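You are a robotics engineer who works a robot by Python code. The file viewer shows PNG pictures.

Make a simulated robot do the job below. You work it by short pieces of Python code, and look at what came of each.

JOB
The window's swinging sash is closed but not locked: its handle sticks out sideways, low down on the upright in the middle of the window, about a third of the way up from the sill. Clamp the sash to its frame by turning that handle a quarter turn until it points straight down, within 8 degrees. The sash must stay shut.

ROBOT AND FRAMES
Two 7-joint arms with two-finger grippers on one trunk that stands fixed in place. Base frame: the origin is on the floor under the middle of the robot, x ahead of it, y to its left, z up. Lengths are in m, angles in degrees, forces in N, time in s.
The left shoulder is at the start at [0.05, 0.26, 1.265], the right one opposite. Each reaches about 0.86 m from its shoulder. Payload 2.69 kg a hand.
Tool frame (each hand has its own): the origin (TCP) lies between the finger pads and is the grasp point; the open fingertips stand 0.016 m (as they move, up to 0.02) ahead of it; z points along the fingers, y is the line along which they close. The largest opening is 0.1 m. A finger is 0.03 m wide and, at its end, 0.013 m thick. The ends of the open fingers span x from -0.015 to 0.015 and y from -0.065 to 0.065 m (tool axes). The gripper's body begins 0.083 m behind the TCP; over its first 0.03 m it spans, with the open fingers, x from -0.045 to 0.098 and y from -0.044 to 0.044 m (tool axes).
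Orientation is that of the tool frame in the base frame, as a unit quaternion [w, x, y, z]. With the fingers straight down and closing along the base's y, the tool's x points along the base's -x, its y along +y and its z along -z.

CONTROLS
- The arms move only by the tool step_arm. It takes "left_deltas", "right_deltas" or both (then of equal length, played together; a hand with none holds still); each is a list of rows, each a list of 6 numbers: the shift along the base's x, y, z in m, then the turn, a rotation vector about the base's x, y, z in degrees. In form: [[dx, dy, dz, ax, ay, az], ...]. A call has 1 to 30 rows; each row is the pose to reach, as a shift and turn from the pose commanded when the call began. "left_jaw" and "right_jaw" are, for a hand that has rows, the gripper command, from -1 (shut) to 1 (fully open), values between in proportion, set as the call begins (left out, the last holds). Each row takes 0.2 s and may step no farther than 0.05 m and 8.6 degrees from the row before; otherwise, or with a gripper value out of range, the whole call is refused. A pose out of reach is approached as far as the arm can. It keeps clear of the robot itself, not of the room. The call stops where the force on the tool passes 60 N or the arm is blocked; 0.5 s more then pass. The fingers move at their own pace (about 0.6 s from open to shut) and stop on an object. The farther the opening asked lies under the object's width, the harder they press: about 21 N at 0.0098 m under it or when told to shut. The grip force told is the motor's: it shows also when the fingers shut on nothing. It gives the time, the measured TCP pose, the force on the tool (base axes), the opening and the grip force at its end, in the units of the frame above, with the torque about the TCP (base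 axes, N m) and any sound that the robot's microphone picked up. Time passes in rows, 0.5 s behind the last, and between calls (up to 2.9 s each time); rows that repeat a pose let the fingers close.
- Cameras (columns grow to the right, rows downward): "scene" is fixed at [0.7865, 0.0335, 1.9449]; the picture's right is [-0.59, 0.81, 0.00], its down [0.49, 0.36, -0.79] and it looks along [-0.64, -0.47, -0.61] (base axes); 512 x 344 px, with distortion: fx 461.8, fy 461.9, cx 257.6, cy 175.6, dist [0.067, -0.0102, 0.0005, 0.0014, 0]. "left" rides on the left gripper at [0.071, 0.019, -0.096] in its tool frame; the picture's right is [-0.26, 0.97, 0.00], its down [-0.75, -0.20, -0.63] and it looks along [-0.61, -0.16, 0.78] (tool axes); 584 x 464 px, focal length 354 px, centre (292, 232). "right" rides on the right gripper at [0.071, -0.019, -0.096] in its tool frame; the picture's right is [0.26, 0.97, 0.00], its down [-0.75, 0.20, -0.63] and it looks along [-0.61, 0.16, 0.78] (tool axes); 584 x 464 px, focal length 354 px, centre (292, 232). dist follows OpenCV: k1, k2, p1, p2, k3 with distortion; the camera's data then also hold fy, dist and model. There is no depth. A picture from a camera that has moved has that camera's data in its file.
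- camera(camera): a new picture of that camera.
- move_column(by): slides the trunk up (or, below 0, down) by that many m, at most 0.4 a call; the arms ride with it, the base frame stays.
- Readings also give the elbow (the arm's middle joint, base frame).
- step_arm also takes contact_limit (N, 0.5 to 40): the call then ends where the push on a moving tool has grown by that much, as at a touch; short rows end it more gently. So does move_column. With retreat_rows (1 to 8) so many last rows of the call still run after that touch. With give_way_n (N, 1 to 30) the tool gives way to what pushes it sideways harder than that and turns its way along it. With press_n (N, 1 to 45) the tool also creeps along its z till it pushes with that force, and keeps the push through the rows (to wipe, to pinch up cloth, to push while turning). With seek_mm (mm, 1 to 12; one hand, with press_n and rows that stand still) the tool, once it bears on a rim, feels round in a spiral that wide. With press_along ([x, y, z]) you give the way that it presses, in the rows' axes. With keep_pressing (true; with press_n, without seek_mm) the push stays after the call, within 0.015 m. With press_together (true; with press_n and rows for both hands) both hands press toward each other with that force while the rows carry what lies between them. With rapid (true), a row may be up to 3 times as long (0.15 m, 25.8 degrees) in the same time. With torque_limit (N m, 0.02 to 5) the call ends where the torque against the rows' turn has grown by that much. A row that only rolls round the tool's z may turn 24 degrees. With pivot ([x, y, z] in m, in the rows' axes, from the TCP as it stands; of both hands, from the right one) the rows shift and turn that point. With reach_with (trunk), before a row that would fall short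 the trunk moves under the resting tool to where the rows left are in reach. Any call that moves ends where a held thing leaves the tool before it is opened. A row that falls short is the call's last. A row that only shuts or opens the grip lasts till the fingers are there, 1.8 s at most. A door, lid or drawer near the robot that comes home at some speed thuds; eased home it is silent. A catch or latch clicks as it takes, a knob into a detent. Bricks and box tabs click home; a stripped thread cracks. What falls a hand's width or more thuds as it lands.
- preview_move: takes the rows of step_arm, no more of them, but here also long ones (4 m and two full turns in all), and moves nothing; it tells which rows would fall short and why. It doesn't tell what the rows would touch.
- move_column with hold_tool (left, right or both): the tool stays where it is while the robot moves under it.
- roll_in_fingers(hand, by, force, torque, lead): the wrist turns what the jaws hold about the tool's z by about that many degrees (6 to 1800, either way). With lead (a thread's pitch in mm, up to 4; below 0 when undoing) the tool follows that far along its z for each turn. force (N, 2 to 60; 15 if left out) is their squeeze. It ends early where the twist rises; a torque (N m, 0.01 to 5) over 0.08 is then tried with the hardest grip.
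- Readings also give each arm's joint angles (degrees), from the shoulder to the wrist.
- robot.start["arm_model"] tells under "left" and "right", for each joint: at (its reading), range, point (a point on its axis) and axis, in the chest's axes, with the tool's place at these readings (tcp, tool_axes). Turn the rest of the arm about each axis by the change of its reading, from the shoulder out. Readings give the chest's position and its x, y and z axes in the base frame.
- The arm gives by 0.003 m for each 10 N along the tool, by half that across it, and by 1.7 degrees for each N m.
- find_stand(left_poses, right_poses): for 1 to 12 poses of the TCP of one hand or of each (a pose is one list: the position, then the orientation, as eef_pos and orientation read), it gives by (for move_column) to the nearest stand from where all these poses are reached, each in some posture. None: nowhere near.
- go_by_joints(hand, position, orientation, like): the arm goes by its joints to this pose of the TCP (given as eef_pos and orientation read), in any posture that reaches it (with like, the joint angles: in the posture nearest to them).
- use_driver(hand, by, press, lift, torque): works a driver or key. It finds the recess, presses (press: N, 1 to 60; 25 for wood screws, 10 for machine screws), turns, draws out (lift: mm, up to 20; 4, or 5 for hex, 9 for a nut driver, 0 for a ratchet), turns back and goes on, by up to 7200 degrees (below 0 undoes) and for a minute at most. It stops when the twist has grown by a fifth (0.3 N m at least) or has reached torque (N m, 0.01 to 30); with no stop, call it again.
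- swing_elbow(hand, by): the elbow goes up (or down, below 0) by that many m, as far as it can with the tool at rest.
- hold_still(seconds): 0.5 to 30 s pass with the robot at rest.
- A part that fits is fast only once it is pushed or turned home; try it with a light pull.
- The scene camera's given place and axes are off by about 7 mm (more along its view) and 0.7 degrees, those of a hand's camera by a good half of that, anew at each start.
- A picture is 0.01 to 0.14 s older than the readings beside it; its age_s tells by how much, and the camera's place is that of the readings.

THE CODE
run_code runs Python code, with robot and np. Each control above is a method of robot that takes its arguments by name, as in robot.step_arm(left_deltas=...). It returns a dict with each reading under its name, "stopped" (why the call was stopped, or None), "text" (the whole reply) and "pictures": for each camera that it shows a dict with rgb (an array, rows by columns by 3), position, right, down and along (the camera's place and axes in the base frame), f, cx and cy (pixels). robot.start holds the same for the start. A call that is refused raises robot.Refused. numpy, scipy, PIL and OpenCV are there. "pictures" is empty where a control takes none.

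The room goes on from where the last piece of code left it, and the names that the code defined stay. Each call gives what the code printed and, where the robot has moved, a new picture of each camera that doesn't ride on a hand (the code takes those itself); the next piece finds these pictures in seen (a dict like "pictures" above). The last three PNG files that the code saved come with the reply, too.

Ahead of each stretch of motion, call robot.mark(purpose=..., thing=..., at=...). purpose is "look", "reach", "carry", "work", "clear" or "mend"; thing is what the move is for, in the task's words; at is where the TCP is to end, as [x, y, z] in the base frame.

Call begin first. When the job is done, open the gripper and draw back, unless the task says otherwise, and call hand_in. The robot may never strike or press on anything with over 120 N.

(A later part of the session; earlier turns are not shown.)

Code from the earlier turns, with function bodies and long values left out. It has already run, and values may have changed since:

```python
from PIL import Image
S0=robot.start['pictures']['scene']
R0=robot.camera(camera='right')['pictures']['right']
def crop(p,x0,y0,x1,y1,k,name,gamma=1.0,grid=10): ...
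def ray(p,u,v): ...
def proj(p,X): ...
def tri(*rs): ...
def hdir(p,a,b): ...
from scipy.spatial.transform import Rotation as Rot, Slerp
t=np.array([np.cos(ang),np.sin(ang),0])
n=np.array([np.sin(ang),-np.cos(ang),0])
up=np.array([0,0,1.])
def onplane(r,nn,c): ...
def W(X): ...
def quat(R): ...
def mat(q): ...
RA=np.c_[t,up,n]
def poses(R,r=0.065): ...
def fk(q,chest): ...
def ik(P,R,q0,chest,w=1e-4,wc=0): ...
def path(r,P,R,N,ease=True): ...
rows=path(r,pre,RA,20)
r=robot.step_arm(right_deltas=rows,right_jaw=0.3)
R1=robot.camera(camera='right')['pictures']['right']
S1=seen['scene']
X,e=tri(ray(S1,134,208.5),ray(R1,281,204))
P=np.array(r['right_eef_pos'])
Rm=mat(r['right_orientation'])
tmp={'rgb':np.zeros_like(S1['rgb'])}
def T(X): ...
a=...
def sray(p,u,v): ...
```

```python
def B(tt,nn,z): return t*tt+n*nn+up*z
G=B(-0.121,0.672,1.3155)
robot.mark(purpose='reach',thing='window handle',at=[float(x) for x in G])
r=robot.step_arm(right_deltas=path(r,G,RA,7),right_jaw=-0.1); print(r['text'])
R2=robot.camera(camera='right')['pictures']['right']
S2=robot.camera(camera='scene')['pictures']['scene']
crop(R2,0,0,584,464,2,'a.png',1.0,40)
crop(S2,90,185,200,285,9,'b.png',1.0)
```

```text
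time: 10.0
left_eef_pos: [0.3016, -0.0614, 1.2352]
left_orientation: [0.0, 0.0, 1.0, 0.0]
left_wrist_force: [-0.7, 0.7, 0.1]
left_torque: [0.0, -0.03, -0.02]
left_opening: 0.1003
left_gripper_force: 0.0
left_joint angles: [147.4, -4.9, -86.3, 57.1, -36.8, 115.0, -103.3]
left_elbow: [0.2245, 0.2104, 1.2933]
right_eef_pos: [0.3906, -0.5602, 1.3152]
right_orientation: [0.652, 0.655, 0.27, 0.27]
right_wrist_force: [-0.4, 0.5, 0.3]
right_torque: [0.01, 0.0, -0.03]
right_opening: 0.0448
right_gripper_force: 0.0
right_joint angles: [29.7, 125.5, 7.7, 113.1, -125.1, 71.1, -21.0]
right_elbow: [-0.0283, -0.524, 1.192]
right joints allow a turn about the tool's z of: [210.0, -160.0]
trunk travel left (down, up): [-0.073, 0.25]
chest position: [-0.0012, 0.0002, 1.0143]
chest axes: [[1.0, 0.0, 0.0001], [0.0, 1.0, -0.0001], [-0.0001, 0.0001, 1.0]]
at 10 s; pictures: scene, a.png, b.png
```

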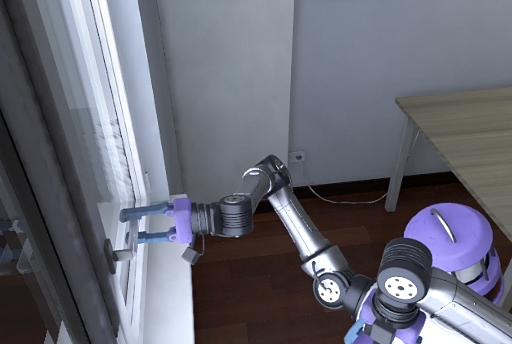

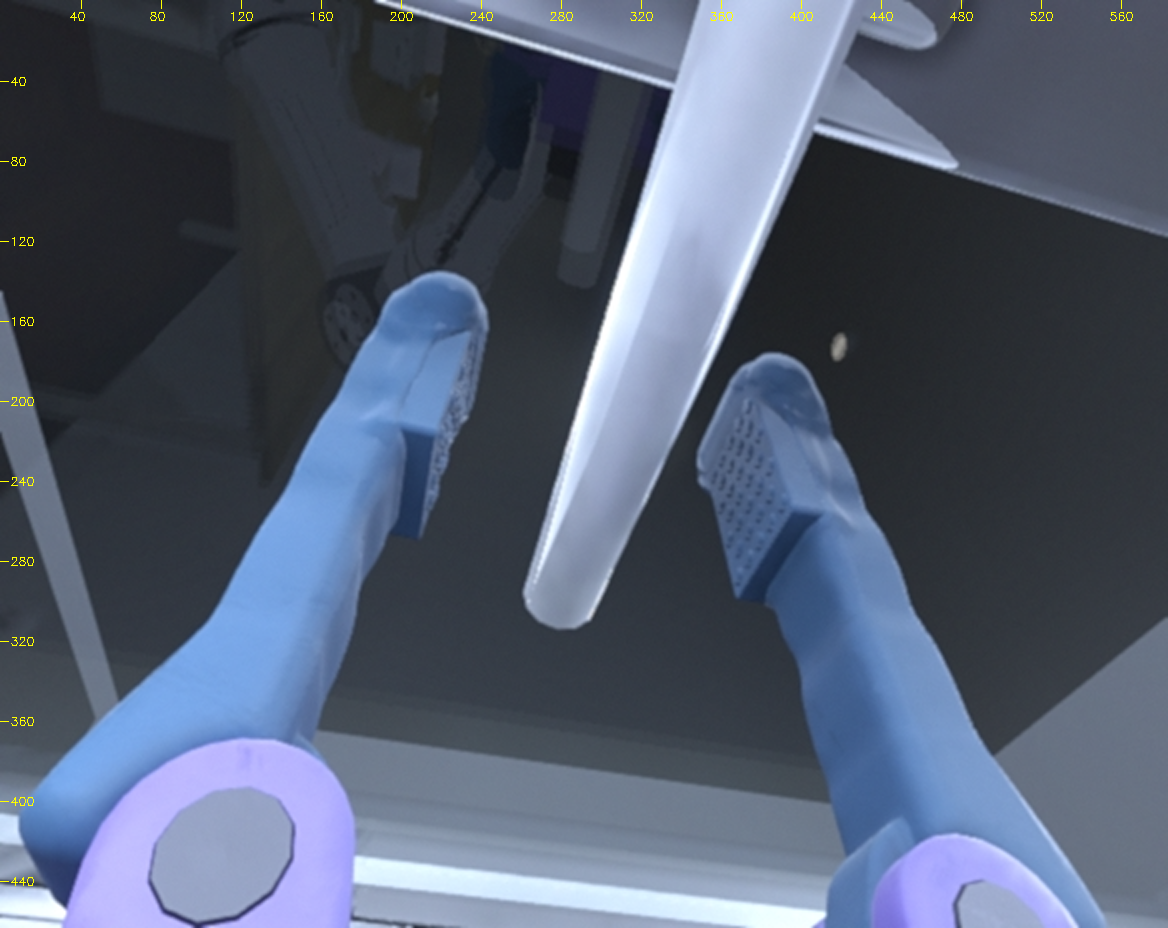

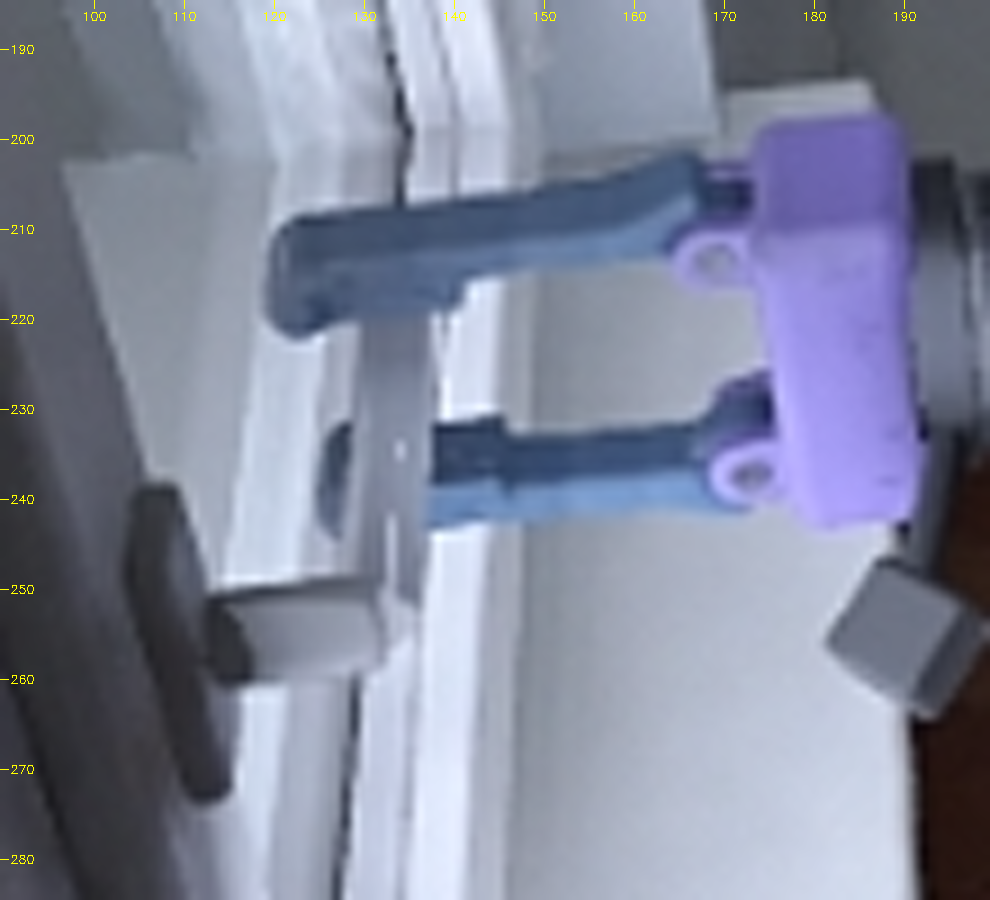

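```python
P=np.array(r['right_eef_pos']);Rm=mat(r['right_orientation']);print(W(P))
for nm,a,b in (('tip',(282,207.5),(281,313.5)),('tipL',(269,198),(261.5,297)),('tipR',(292,205),(295,308)),('plate corner',(385,26),(466,20)),('light corner',(400,63),(478,81.5))):
    X,e=tri(ray(R1,*a),ray(R2,*b));print(nm,W(X),np.round(e,4))
for a,b in (((217,215),(395,254)),((209,268),(368,298))):
    o,d1=ray(R2,*a);_,d2=ray(R2,*b)
    k=np.linalg.lstsq(np.c_[-d1,d2],Rm[:,1]*0.0448,rcond=None)[0]
    print('  pair',T(o+k[0]*d1),T(o+k[1]*d2))
    print('  z=-.017',T(onplane((o,d1),Rm[:,2],P@Rm[:,2]-0.0165)),T(onplane((o,d2),Rm[:,2],P@Rm[:,2]-0.0165)))
g=R2['rgb'].astype(float).mean(2)
for v in (80,120,160,230,280):
    row=g[v]; u0=int(390-(v/313)*112); a=u0;b=u0
    while row[a]>120:a-=1
    while row[b]>120:b+=1
    print(v,a,b,W(onplane(ray(R2,a+.5,v),n,0.669)),W(onplane(ray(R2,b-.5,v),n,0.667)))
```

```text
[-0.1199  0.6723  1.3152]
tip [-0.1599  0.6647  1.3225] [0.0003 0.0003]
tipL [-0.1582  0.6698  1.3137] [0. 0.]
tipR [-0.1584  0.6675  1.3282] [0.0007 0.0007]
plate corner [-0.0539  0.7059  1.3552] [0.0003 0.0003]
light corner [-0.0707  0.7153  1.3747] [0.0002 0.0002]
  pair [ 0.0185 -0.0219 -0.0294] [ 0.018   0.0229 -0.0297]
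  z=-.017 [ 0.0084 -0.0227 -0.0165] [ 0.0076  0.0311 -0.0165]
  pair [ 0.0005 -0.0217 -0.0292] [ 0.0003  0.0231 -0.0294]
  z=-.017 [-0.0128 -0.0225 -0.0165] [-0.0133  0.031  -0.0165]
80 325 400 [-0.0733  0.669   1.3124] [-0.0682  0.667   1.3294]
120 313 383 [-0.0837  0.669   1.3125] [-0.0784  0.667   1.3295]
160 300 365 [-0.096   0.669   1.3123] [-0.0904  0.667   1.3294]
230 280 332 [-0.1225  0.669   1.3128] [-0.1167  0.667   1.3286]
280 265 309 [-0.1474  0.669   1.3131] [-0.1412  0.667   1.328 ]
at 10 s; pictures: none, as the robot has not moved
```

```python
G=P+up*0.002
robot.mark(purpose='reach',thing='window handle',at=[float(x) for x in G])
r=robot.step_arm(right_deltas=[[0,0,0.0018,0,0,0]]*3,right_jaw=-1); print(r['text'])
R3=robot.camera(camera='right')['pictures']['right']
crop(R3,0,0,584,464,2,'a.png',1.0,40)
turn=[[0,0,0]+[float(x) for x in n*a] for a in np.linspace(5,90,18)]
try: print(robot.preview_move(right_deltas=turn,pivot=[float(x) for x in t*0.08])['text'])
except Exception as e: print(e)
```

```text
time: 10.9
left_eef_pos: [0.3016, -0.0614, 1.2351]
left_orientation: [0.0, 0.0, 1.0, 0.0]
left_wrist_force: [0.1, -0.2, 0.5]
left_mean force: [-0.26, -0.14, 0.11]
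left_torque: [-0.01, 0.0, 0.01]
left_opening: 0.1003
left_gripper_force: 0.1
left_joint angles: [147.3, -4.9, -86.3, 57.1, -36.8, 115.0, -103.3]
left_elbow: [0.2245, 0.2104, 1.2933]
right_eef_pos: [0.3885, -0.5599, 1.3183]
right_orientation: [0.655, 0.653, 0.267, 0.269]
right_wrist_force: [0.8, 0.0, 1.9]
right_mean force: [0.06, -0.04, 1.5]
right_torque: [0.0, 0.05, 0.0]
right_opening: 0.0097
right_gripper_force: 21.4
right_joint angles: [29.7, 125.7, 7.8, 113.1, -125.4, 71.1, -20.9]
right_elbow: [-0.0256, -0.528, 1.1939]
right joints allow a turn about the tool's z of: [210.0, -160.0]
trunk travel left (down, up): [-0.073, 0.25]
chest position: [-0.0012, 0.0002, 1.0144]
chest axes: [[1.0, 0.0, 0.0001], [0.0, 1.0, -0.0002], [-0.0001, 0.0002, 1.0]]
every row is in reach
at 11 s; pictures: scene, a.png
```

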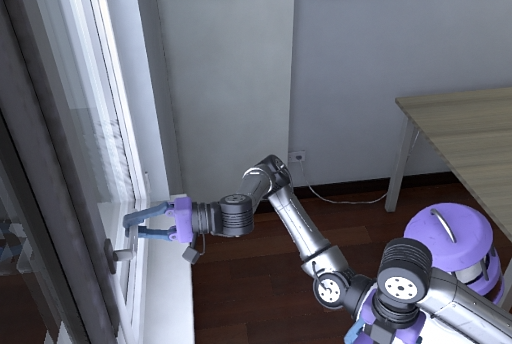

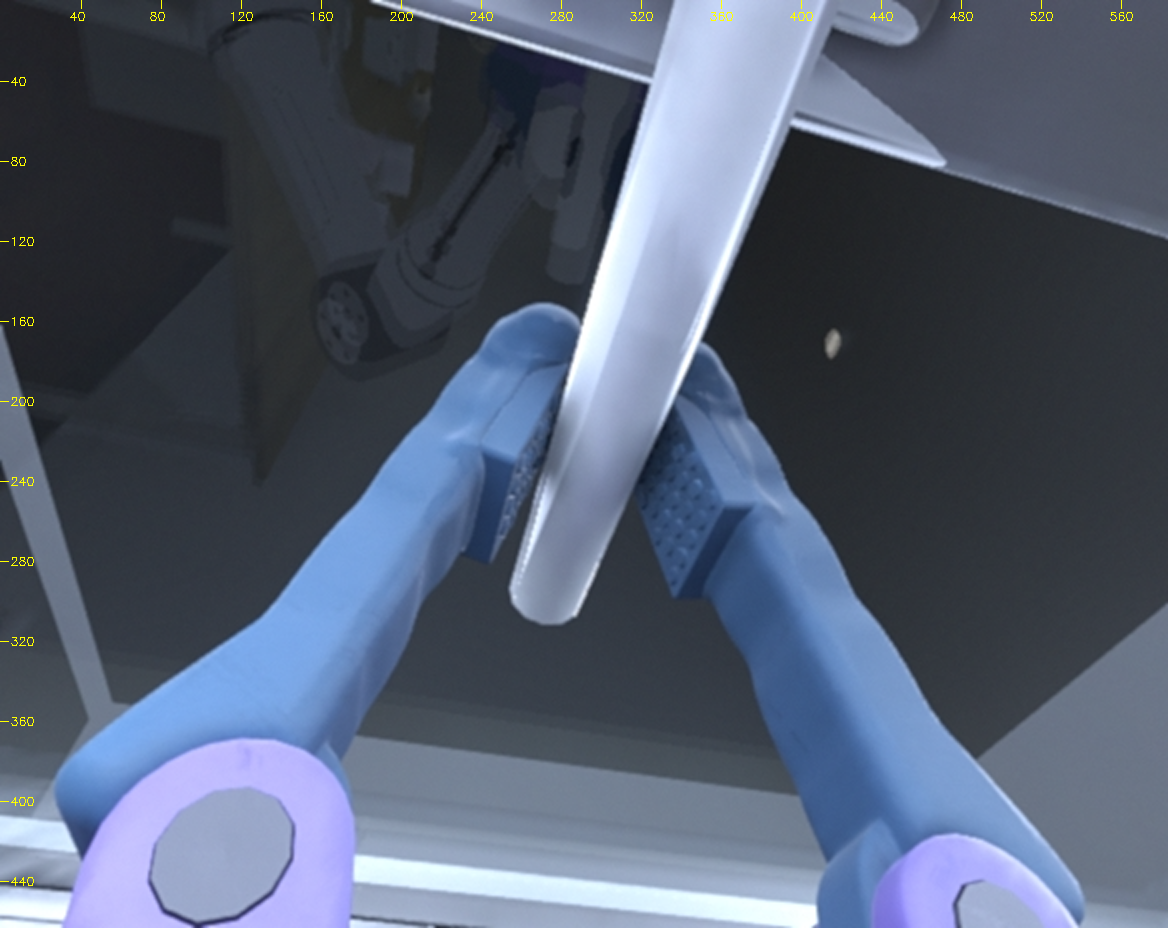

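```python
P=np.array(r['right_eef_pos'])
piv=B(-0.040,P@n,1.318)
end=piv+Rot.from_rotvec(n*np.pi/2).apply(P-piv)+n*0.002
robot.mark(purpose='work',thing='window handle',at=[float(x) for x in end])
turn=[[float(x) for x in np.r_[n*0.002*min(1,a/45),n*a]] for a in np.linspace(5,90,18)]
r=robot.step_arm(right_deltas=turn,pivot=[float(x) for x in piv-P],contact_limit=35); print(r['text'])
R4=robot.camera(camera='right')['pictures']['right']
S4=robot.camera(camera='scene')['pictures']['scene']
crop(R4,0,0,584,464,2,'a.png',1.0,40)
crop(S4,80,200,220,330,7,'b.png',1.0)
Rm=mat(r['right_orientation']);print(W(np.array(r['right_eef_pos'])),np.degrees(np.arctan2(Rm[2,0],Rm[:,0]@t)),W(np.array(r['right_wrist_force'])))
```

```text
time: 13.6
left_eef_pos: [0.3004, -0.0604, 1.2374]
left_orientation: [0.0, 0.0, 1.0, -0.001]
left_wrist_force: [1.0, 0.2, 0.9]
left_torque: [-0.01, 0.02, -0.01]
left_opening: 0.1003
left_gripper_force: 0.0
left_joint angles: [147.4, -5.0, -86.3, 56.9, -36.8, 115.2, -103.3]
left_elbow: [0.2252, 0.2117, 1.2906]
right_eef_pos: [0.3897, -0.5542, 1.2912]
right_orientation: [0.573, 0.691, 0.08, 0.434]
right_wrist_force: [-4.2, 1.3, 2.3]
right_torque: [-0.34, 0.34, -0.04]
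right_opening: 0.0137
right_gripper_force: 21.0
right_joint angles: [28.9, 117.4, 10.6, 118.7, -133.7, 78.6, 9.9]
right_elbow: [-0.007, -0.5512, 1.1608]
right joints allow a turn about the tool's z of: [170.0, -200.0]
trunk travel left (down, up): [-0.073, 0.249]
chest position: [0.0001, -0.0001, 1.0142]
chest axes: [[1.0, 0.0, 0.0008], [0.0, 1.0, -0.0005], [-0.0008, 0.0005, 1.0]]
stopped in row 8 (right hand): the force on the tool changed by as much as was asked; the commanded pose now lies on the row's line, as far along as the tool got
[-0.1163  0.6674  1.2912] 30.51885060668908 [-2.0506 -3.8891  2.3   ]
at 14 s; pictures: scene, a.png, b.png
```

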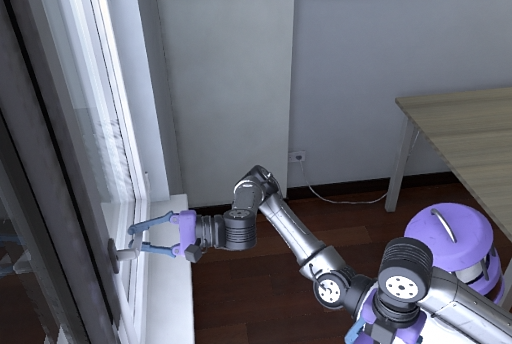

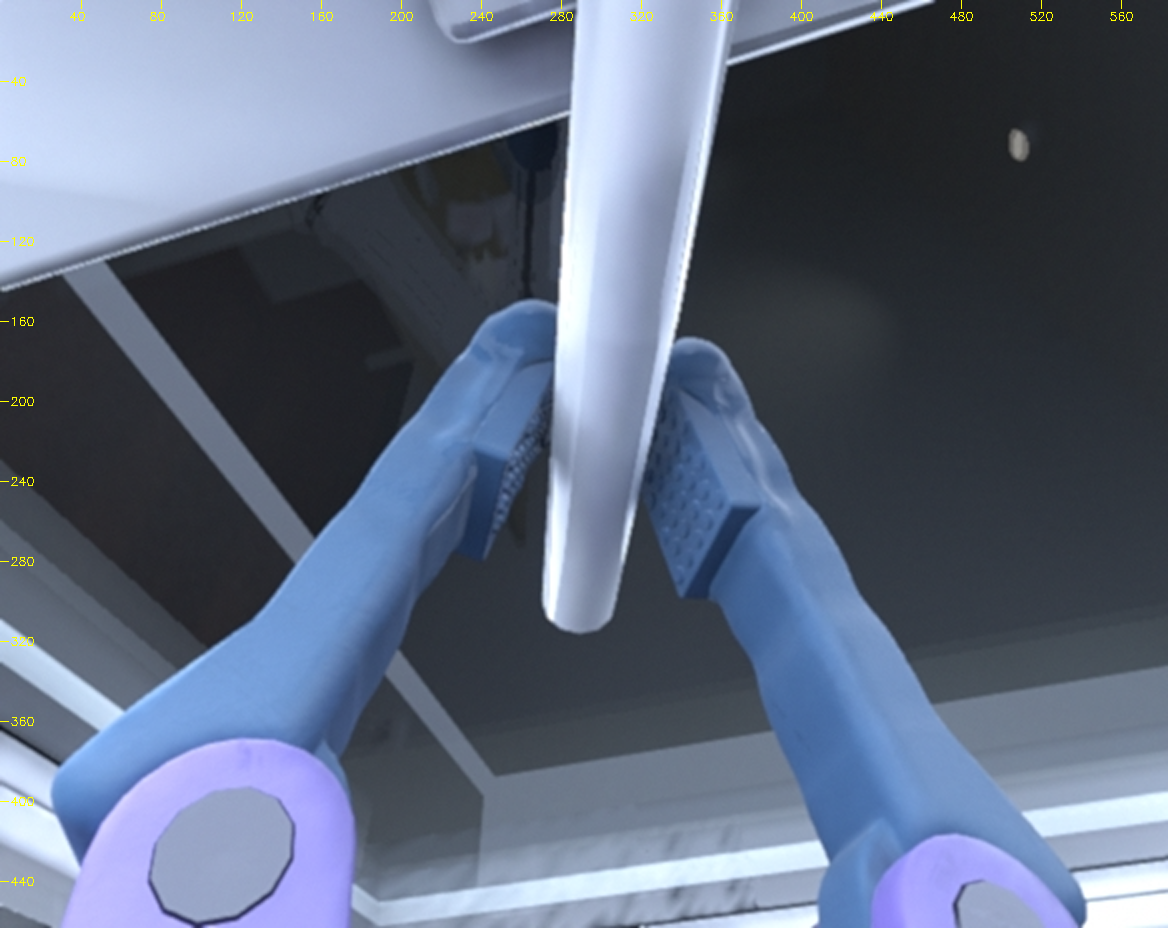

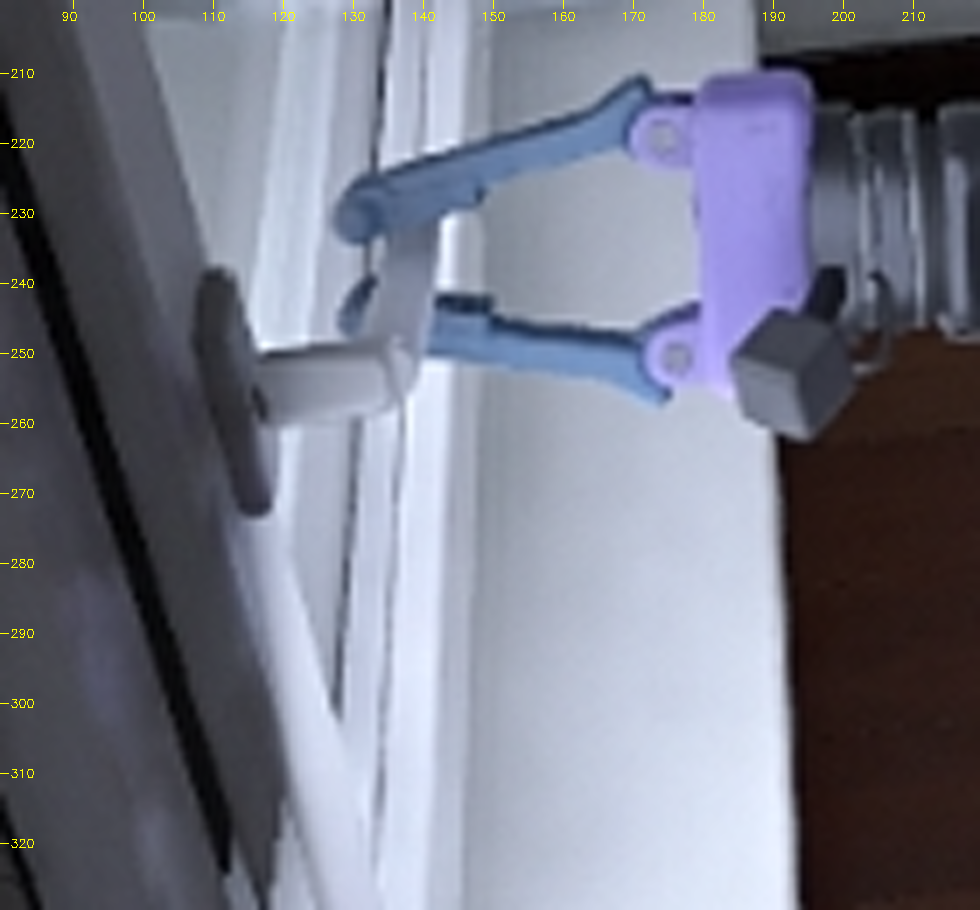

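```python
def side(ps,x0,y0,x1,y1,k,name,gamma=0.7):
    ims=[]
    for p in ps:
        crop(p,x0,y0,x1,y1,k,'tmp.jpg',gamma,20); ims.append(np.array(Image.open('tmp.jpg')))
    Image.fromarray(np.hstack(ims)).save(name)
side([S2,S4],0,0,180,344,4,'a.png')
side([S2,S4],70,225,160,344,8,'b.png')
for nn in (0.715,0.71,0.705):
    print(nn,[W(onplane(ray(R4,*uv),n,nn)) for uv in ((2,145),(283,56),(465,1))], 'plate',W(onplane(ray(R4,229,20),n,nn-0.009)))
print([W(onplane(ray(R2,*uv),n,0.715)) for uv in ((190,1),(335,44),(583,117))])
a=W(onplane(ray(R4,327,0),n,0.663));b=W(onplane(ray(R4,288.5,310),n,0.663));print(a,b,np.degrees(np.arctan2(a[2]-b[2],a[0]-b[0])))
```

```text
0.715 [array([-0.0769,  0.715 ,  1.1787]), array([-0.0761,  0.715 ,  1.3017]), array([-0.0764,  0.715 ,  1.3667])] plate [-0.0589  0.706   1.2883]
0.71 [array([-0.0757,  0.71  ,  1.1833]), array([-0.0749,  0.71  ,  1.3019]), array([-0.0752,  0.71  ,  1.3647])] plate [-0.0583  0.701   1.2891]
0.705 [array([-0.0746,  0.705 ,  1.1879]), array([-0.0738,  0.705 ,  1.3022]), array([-0.0741,  0.705 ,  1.3626])] plate [-0.0577  0.696   1.2898]
[array([-0.0727,  0.715 ,  1.2688]), array([-0.0726,  0.715 ,  1.319 ]), array([-0.0722,  0.715 ,  1.4224])]
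[-0.0561  0.663   1.3165] [-0.1553  0.663   1.28  ] 20.17111143463072
at 14 s; pictures: a.png, b.png
```

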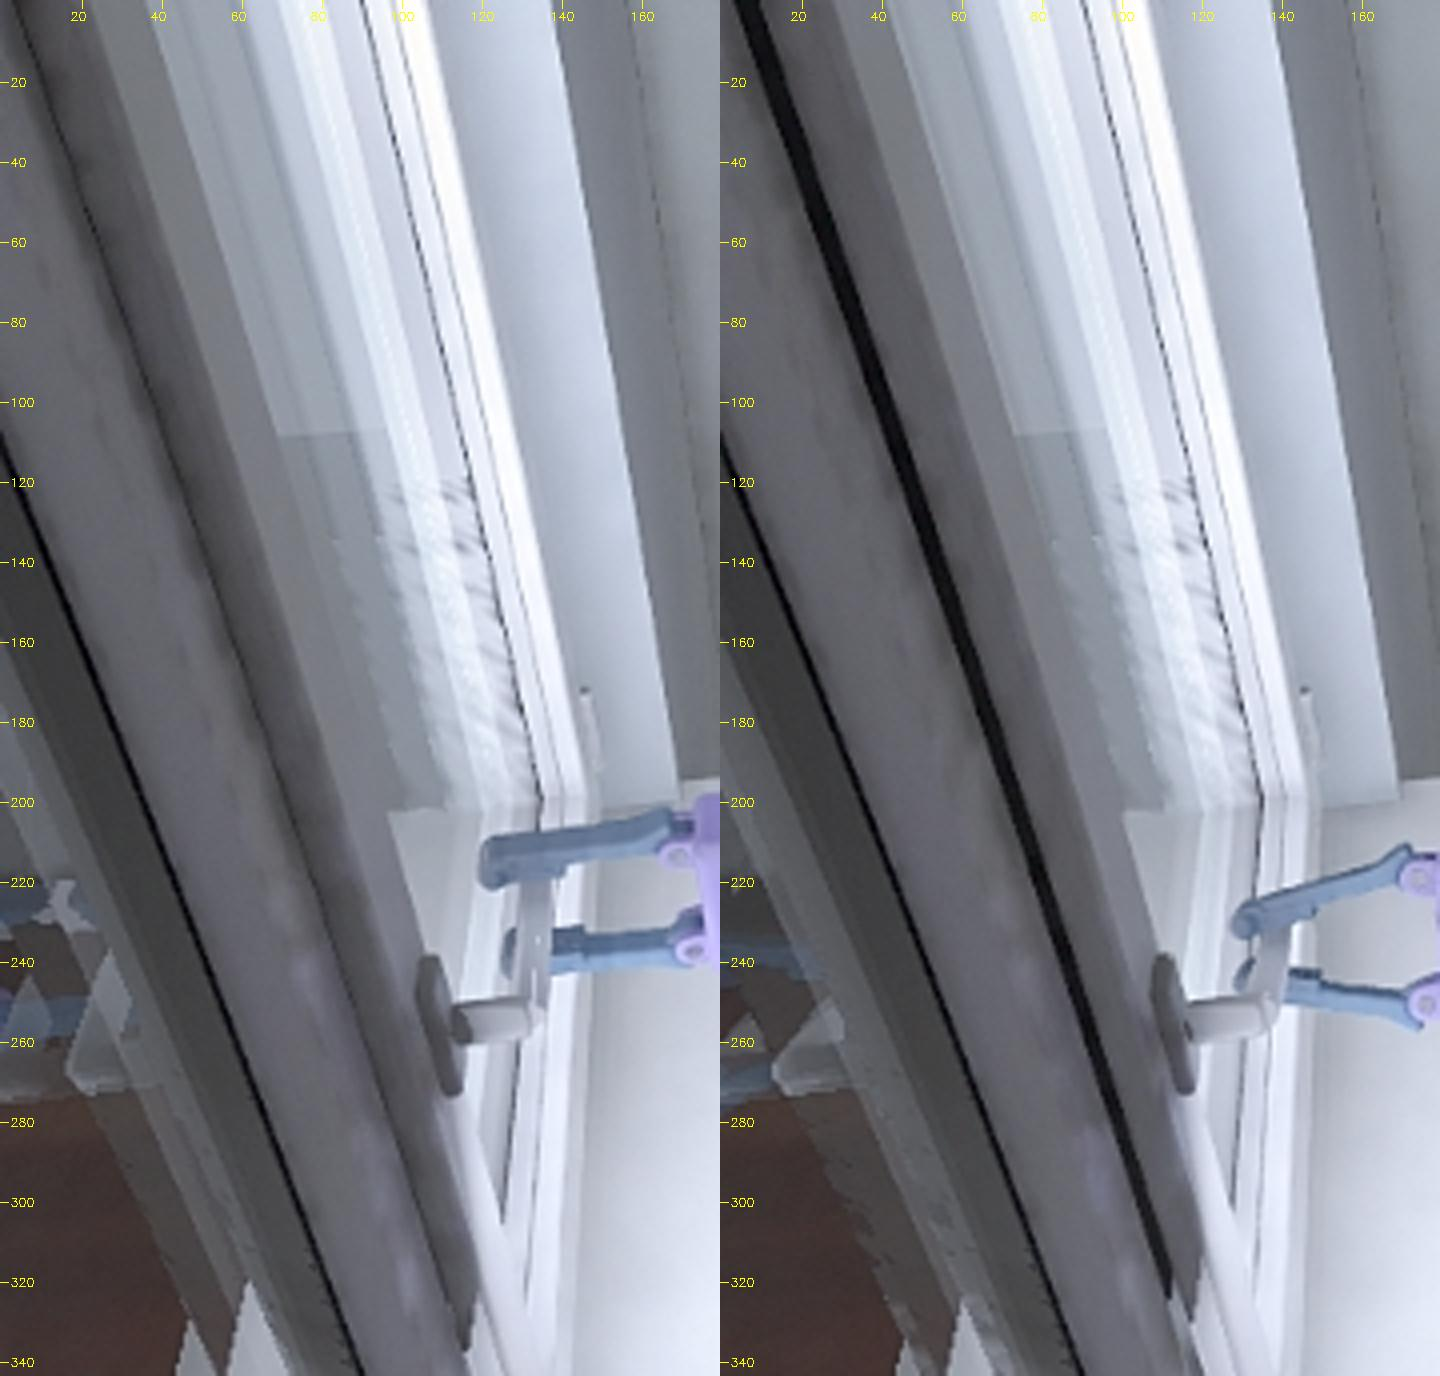

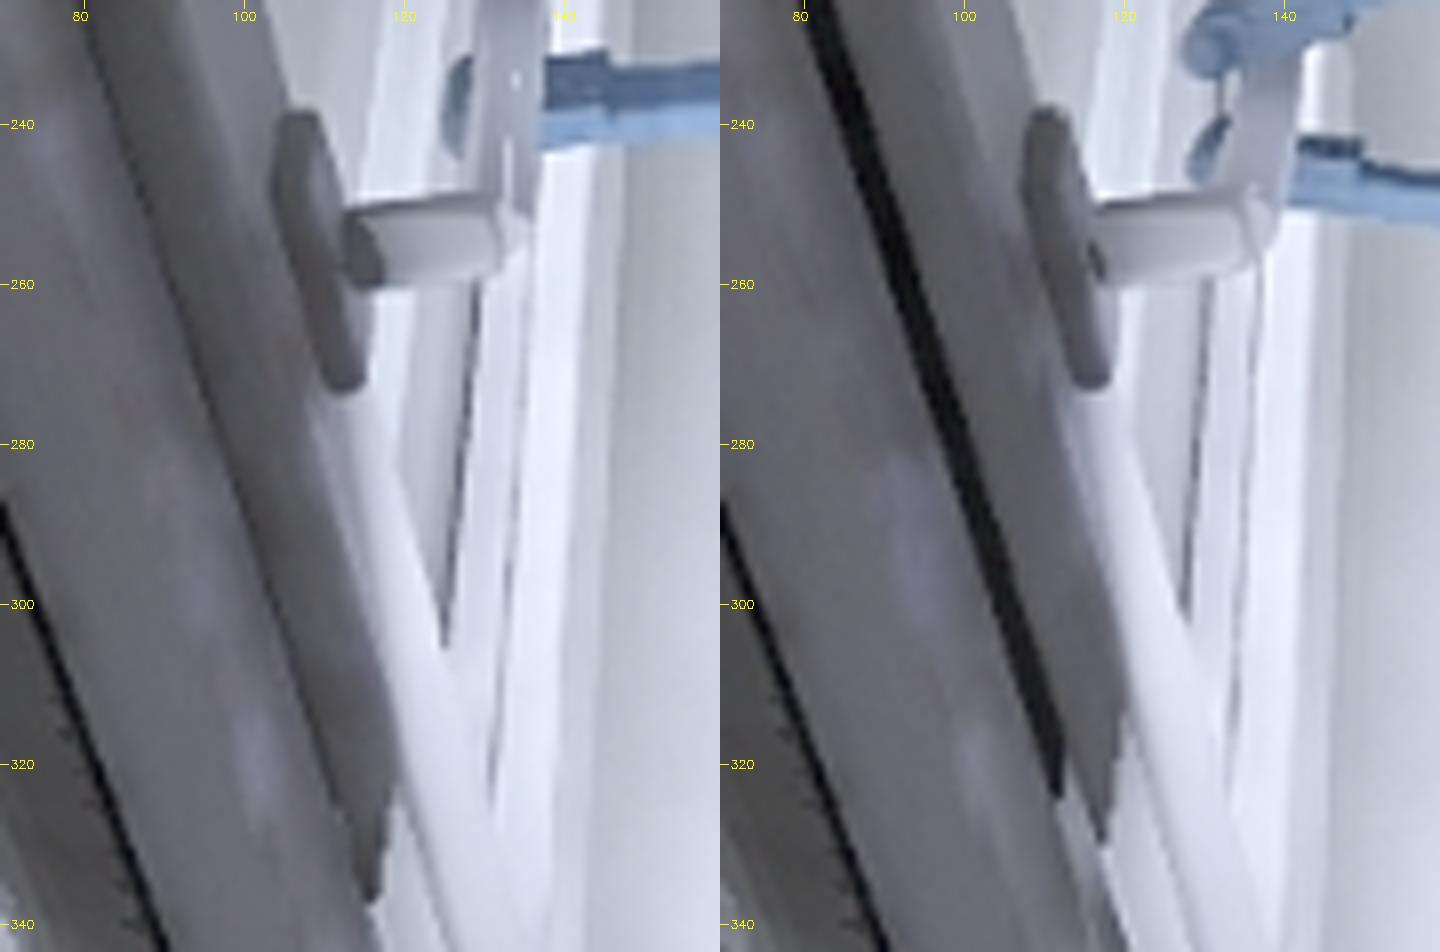

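```python
def state(r):
    Rm=mat(r['right_orientation']);w=W(np.array(r['right_eef_pos']))
    print('stop',r['stopped'],'| tnz',w,'tool angle %.1f'%np.degrees(np.arctan2(Rm[2,0],Rm[:,0]@t)),'arc angle %.1f'%np.degrees(np.arctan2(1.318-w[2],-0.040-w[0])),'rad %.4f'%np.hypot(1.318-w[2],-0.040-w[0]),'F',W(np.array(r.get('right_mean force',r['right_wrist_force']))),'T',W(np.array(r['right_torque'])),'open',r['right_opening'],'toolz',W(Rm[:,2]))
P=np.array(r['right_eef_pos'])
a=np.radians(16)
G=B(-0.040-0.081*np.cos(a),P@n,1.318-0.081*np.sin(a))
robot.mark(purpose='mend',thing='sash',at=[float(x) for x in G+n*0.007])
rows=[[float(x) for x in np.r_[(G-P)*k,n*-15*k]] for k in (0.33,0.67,1,1,1,1,1,1)]
r=robot.step_arm(right_deltas=rows,press_n=14);print(r['text']);state(r)
R5=robot.camera(camera='right')['pictures']['right']
S5=robot.camera(camera='scene')['pictures']['scene']
crop(R5,0,0,584,464,2,'a.png',1.0,40)
side([S2,S5],70,205,160,344,8,'b.png')
```

```text
time: 15.3
left_eef_pos: [0.3004, -0.06, 1.2373]
left_orientation: [0.0, 0.0, 1.0, -0.001]
left_wrist_force: [-0.6, 0.4, -0.2]
left_mean force: [-0.25, 0.08, 0.06]
left_torque: [0.0, 0.02, -0.01]
left_opening: 0.1003
left_gripper_force: 0.1
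left_joint angles: [147.4, -4.9, -86.3, 57.0, -36.8, 115.1, -103.3]
left_elbow: [0.2272, 0.2121, 1.2932]
right_eef_pos: [0.3941, -0.5565, 1.2935]
right_orientation: [0.616, 0.676, 0.164, 0.369]
right_wrist_force: [-8.0, 9.8, -2.2]
right_mean force: [-7.9, 9.33, -1.99]
right_torque: [0.42, -0.39, 0.01]
right_opening: 0.0076
right_gripper_force: 21.0
right_joint angles: [30.1, 119.8, 7.5, 118.1, -132.4, 75.2, -1.7]
right_elbow: [-0.0179, -0.5451, 1.1699]
right joints allow a turn about the tool's z of: [190.0, -180.0]
trunk travel left (down, up): [-0.073, 0.249]
chest position: [0.0001, 0.0003, 1.0145]
chest axes: [[1.0, 0.0, 0.0009], [0.0, 1.0, -0.0009], [-0.0009, 0.0009, 1.0]]
stop None | tnz [-0.1148  0.6722  1.2935] tool angle 17.3 arc angle 18.1 rad 0.0787 F [  1.0112 -12.1834  -1.99  ] T [0.0212 0.5728 0.01  ] open 0.0076 toolz [-0.0077  0.9995  0.0318]
at 15 s; pictures: scene, a.png, b.png
```

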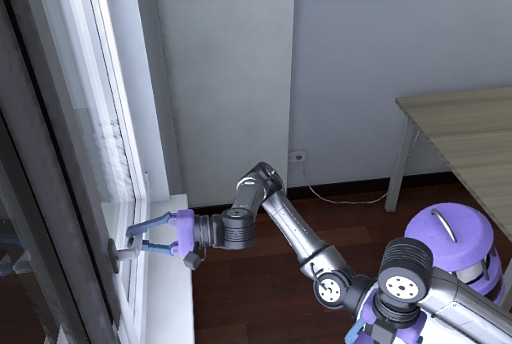

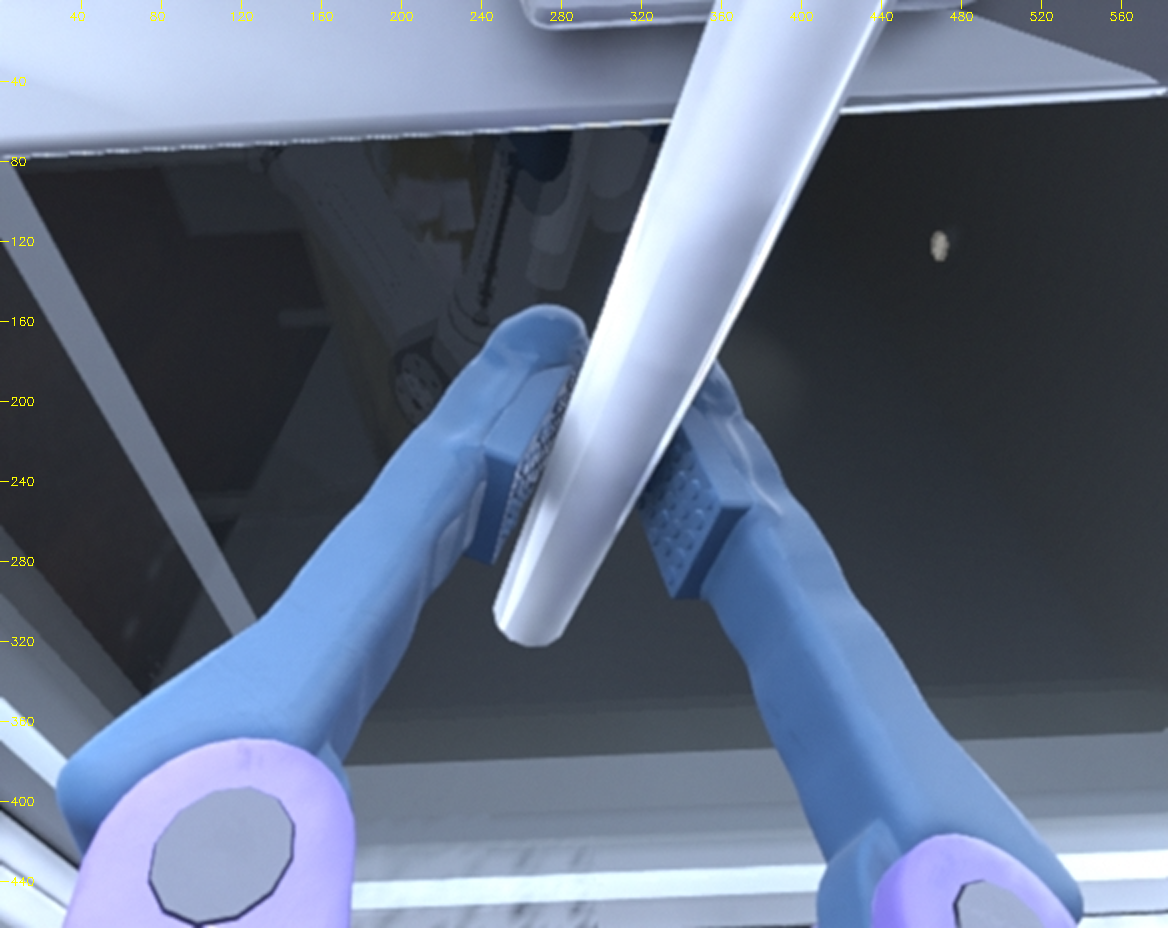

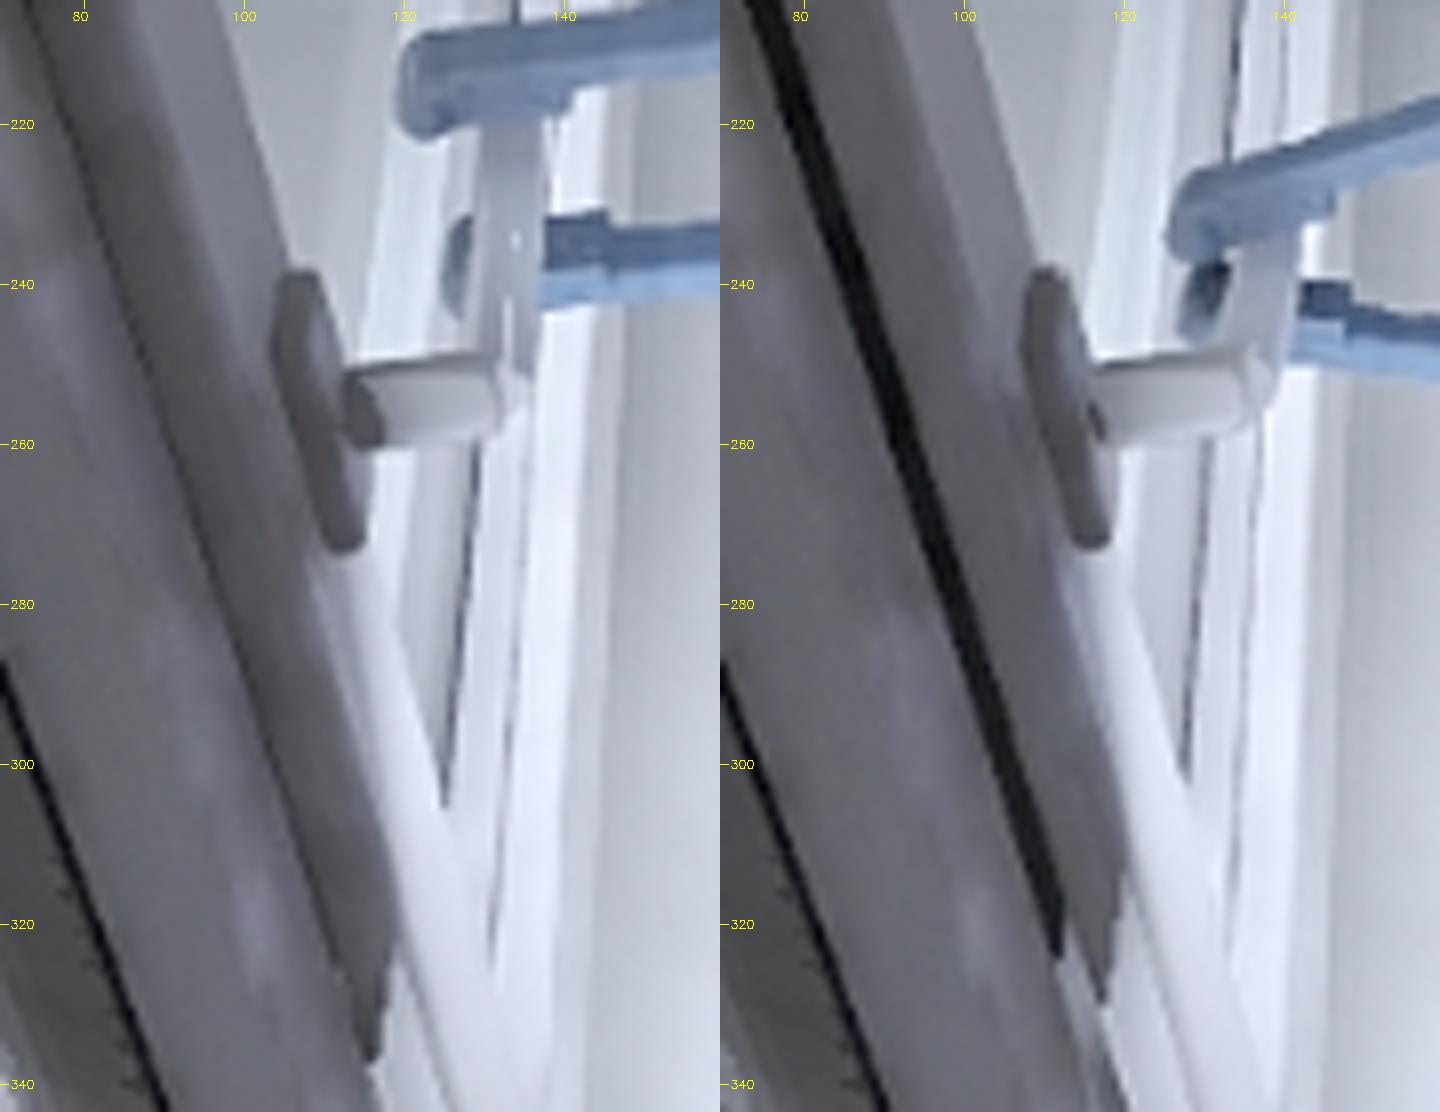

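```python
P=np.array(r['right_eef_pos'])
piv=B(-0.040,P@n,1.318)
end=piv+Rot.from_rotvec(n*np.radians(-14)).apply(P-piv)+n*0.006
robot.mark(purpose='mend',thing='window handle',at=[float(x) for x in end])
rows=[[0,0,0]+[float(x) for x in n*a] for a in (-3,-7,-11,-14,-14,-14,-14,-14)]
r=robot.step_arm(right_deltas=rows,pivot=[float(x) for x in piv-P],press_n=14);state(r);print(r['text'].splitlines()[-2:])
R6=robot.camera(camera='right')['pictures']['right']
S6=robot.camera(camera='scene')['pictures']['scene']
crop(R6,0,0,584,464,2,'a.png',1.0,40)
side([S2,S6],70,205,160,344,8,'b.png')
```

```text
stop None | tnz [-0.1149  0.6796  1.299 ] tool angle 3.1 arc angle 14.2 rad 0.0773 F [  5.8195 -12.141  -24.09  ] T [-0.0849  0.6505 -0.11  ] open 0.0099 toolz [0.0017 1.     0.0089]
['chest position: [0.0016, -0.0003, 1.0149]', 'chest axes: [[1.0, 0.0, -0.0011], [0.0, 1.0, 0.0008], [0.0011, -0.0008, 1.0]]']
at 17 s; pictures: scene, a.png, b.png
```

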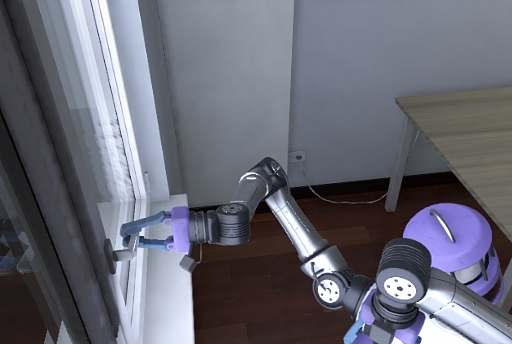

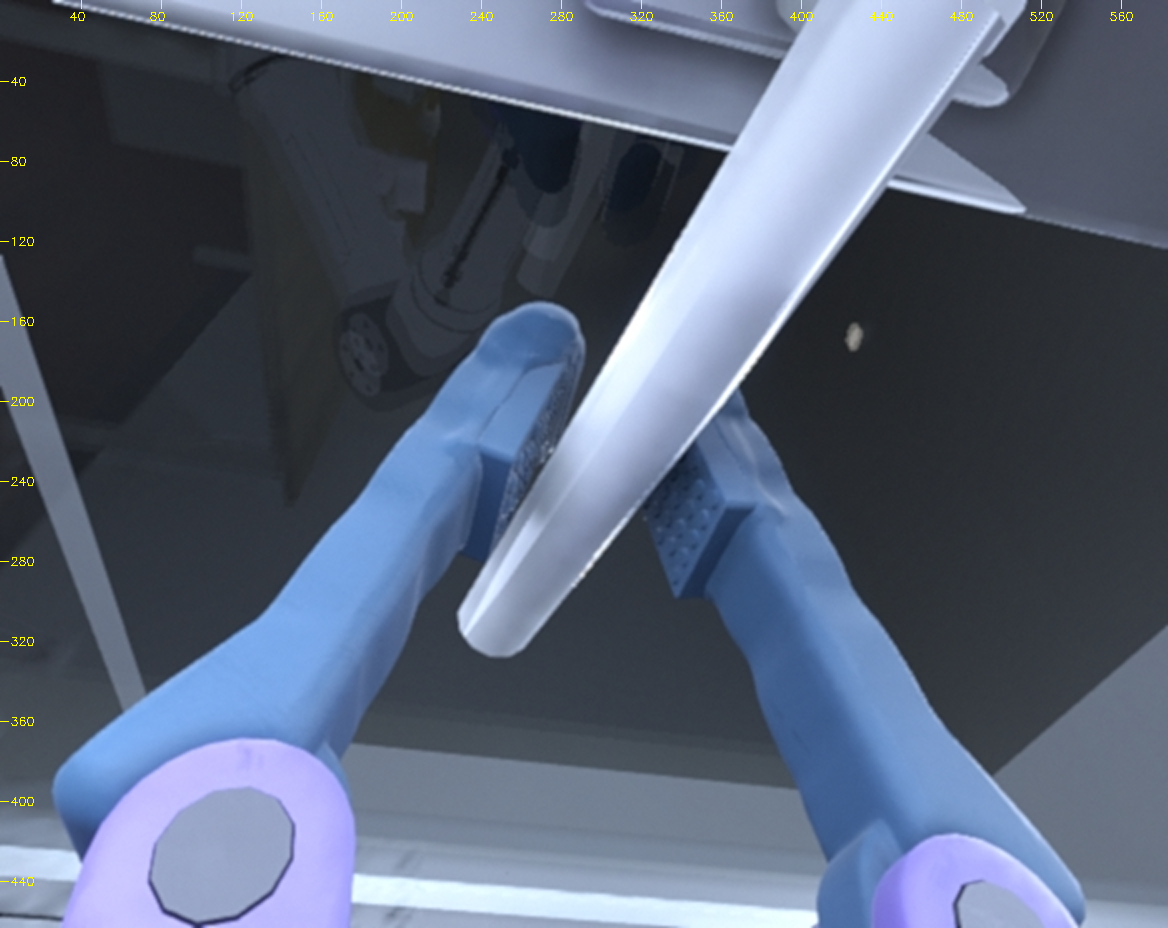

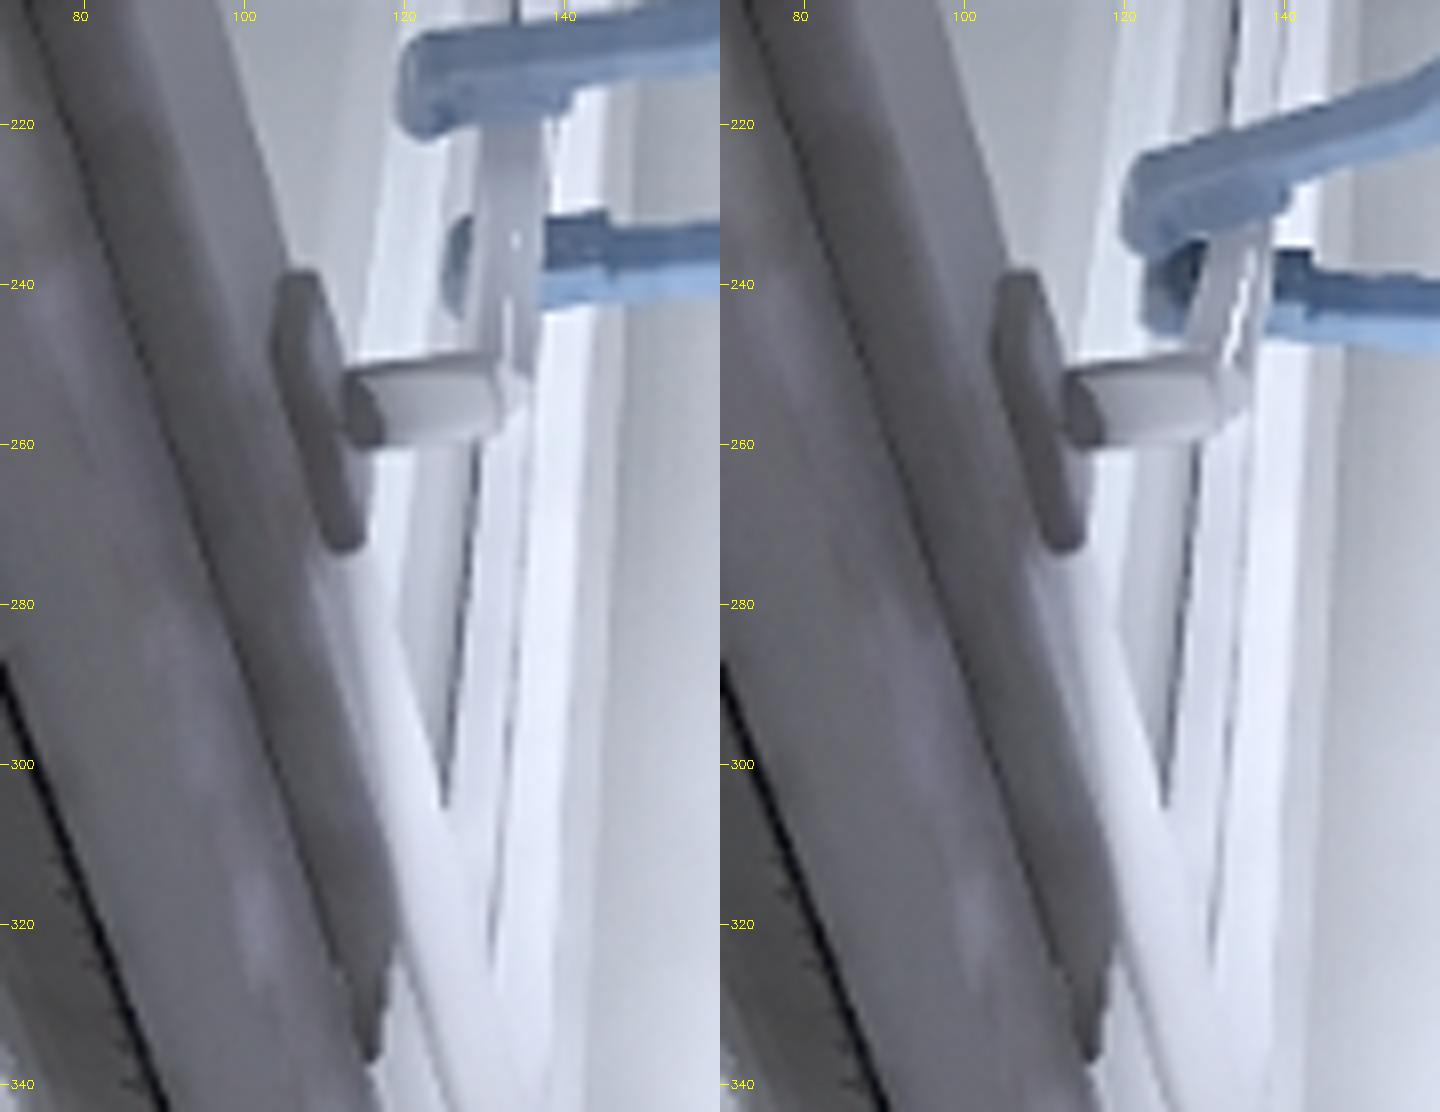

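```python
print(W(np.array(r['right_wrist_force'])))
a=W(onplane(ray(R6,403,80),n,0.668));b=W(onplane(ray(R6,251,316),n,0.668));la=np.degrees(np.arctan2(a[2]-b[2],a[0]-b[0]));print(a,b,la)
assert 11<la<19 and r['right_wrist_force'][2]<-15
def arc(deg,rad,nn): 
    a=np.radians(deg); return B(-0.040-rad*np.cos(a),nn,1.318-rad*np.sin(a))
C=B(-0.1205,0.681,1.3135)
G=arc(14.8,0.101,0.670)
robot.mark(purpose='reach',thing='window handle',at=[float(x) for x in G])
rows=[[float(x) for x in np.r_[arc(an,ra,nn)-C,n*(an-2.2)]] for an,ra,nn in ((10,0.080,0.677),(14,0.086,0.673),(14.8,0.096,0.671),(14.8,0.101,0.670))]
r=robot.step_arm(right_deltas=rows,right_jaw=-0.4);state(r)
R7=robot.camera(camera='right')['pictures']['right']
S7=robot.camera(camera='scene')['pictures']['scene']
crop(R7,0,0,584,464,2,'a.png',1.0,40)
side([S2,S7],70,205,160,344,8,'b.png')
```

```text
[  5.869  -11.8087 -22.6   ]
[-0.0621  0.668   1.314 ] [-0.1539  0.668   1.2917] 13.661935609726296
stop None | tnz [-0.1362  0.6692  1.2913] tool angle 14.9 arc angle 15.5 rad 0.0998 F [-0.2121 -0.0707  0.    ] T [-0.0071  0.0212  0.03  ] open 0.03 toolz [-0.013   0.9994  0.0327]
at 19 s; pictures: scene, a.png, b.png
```

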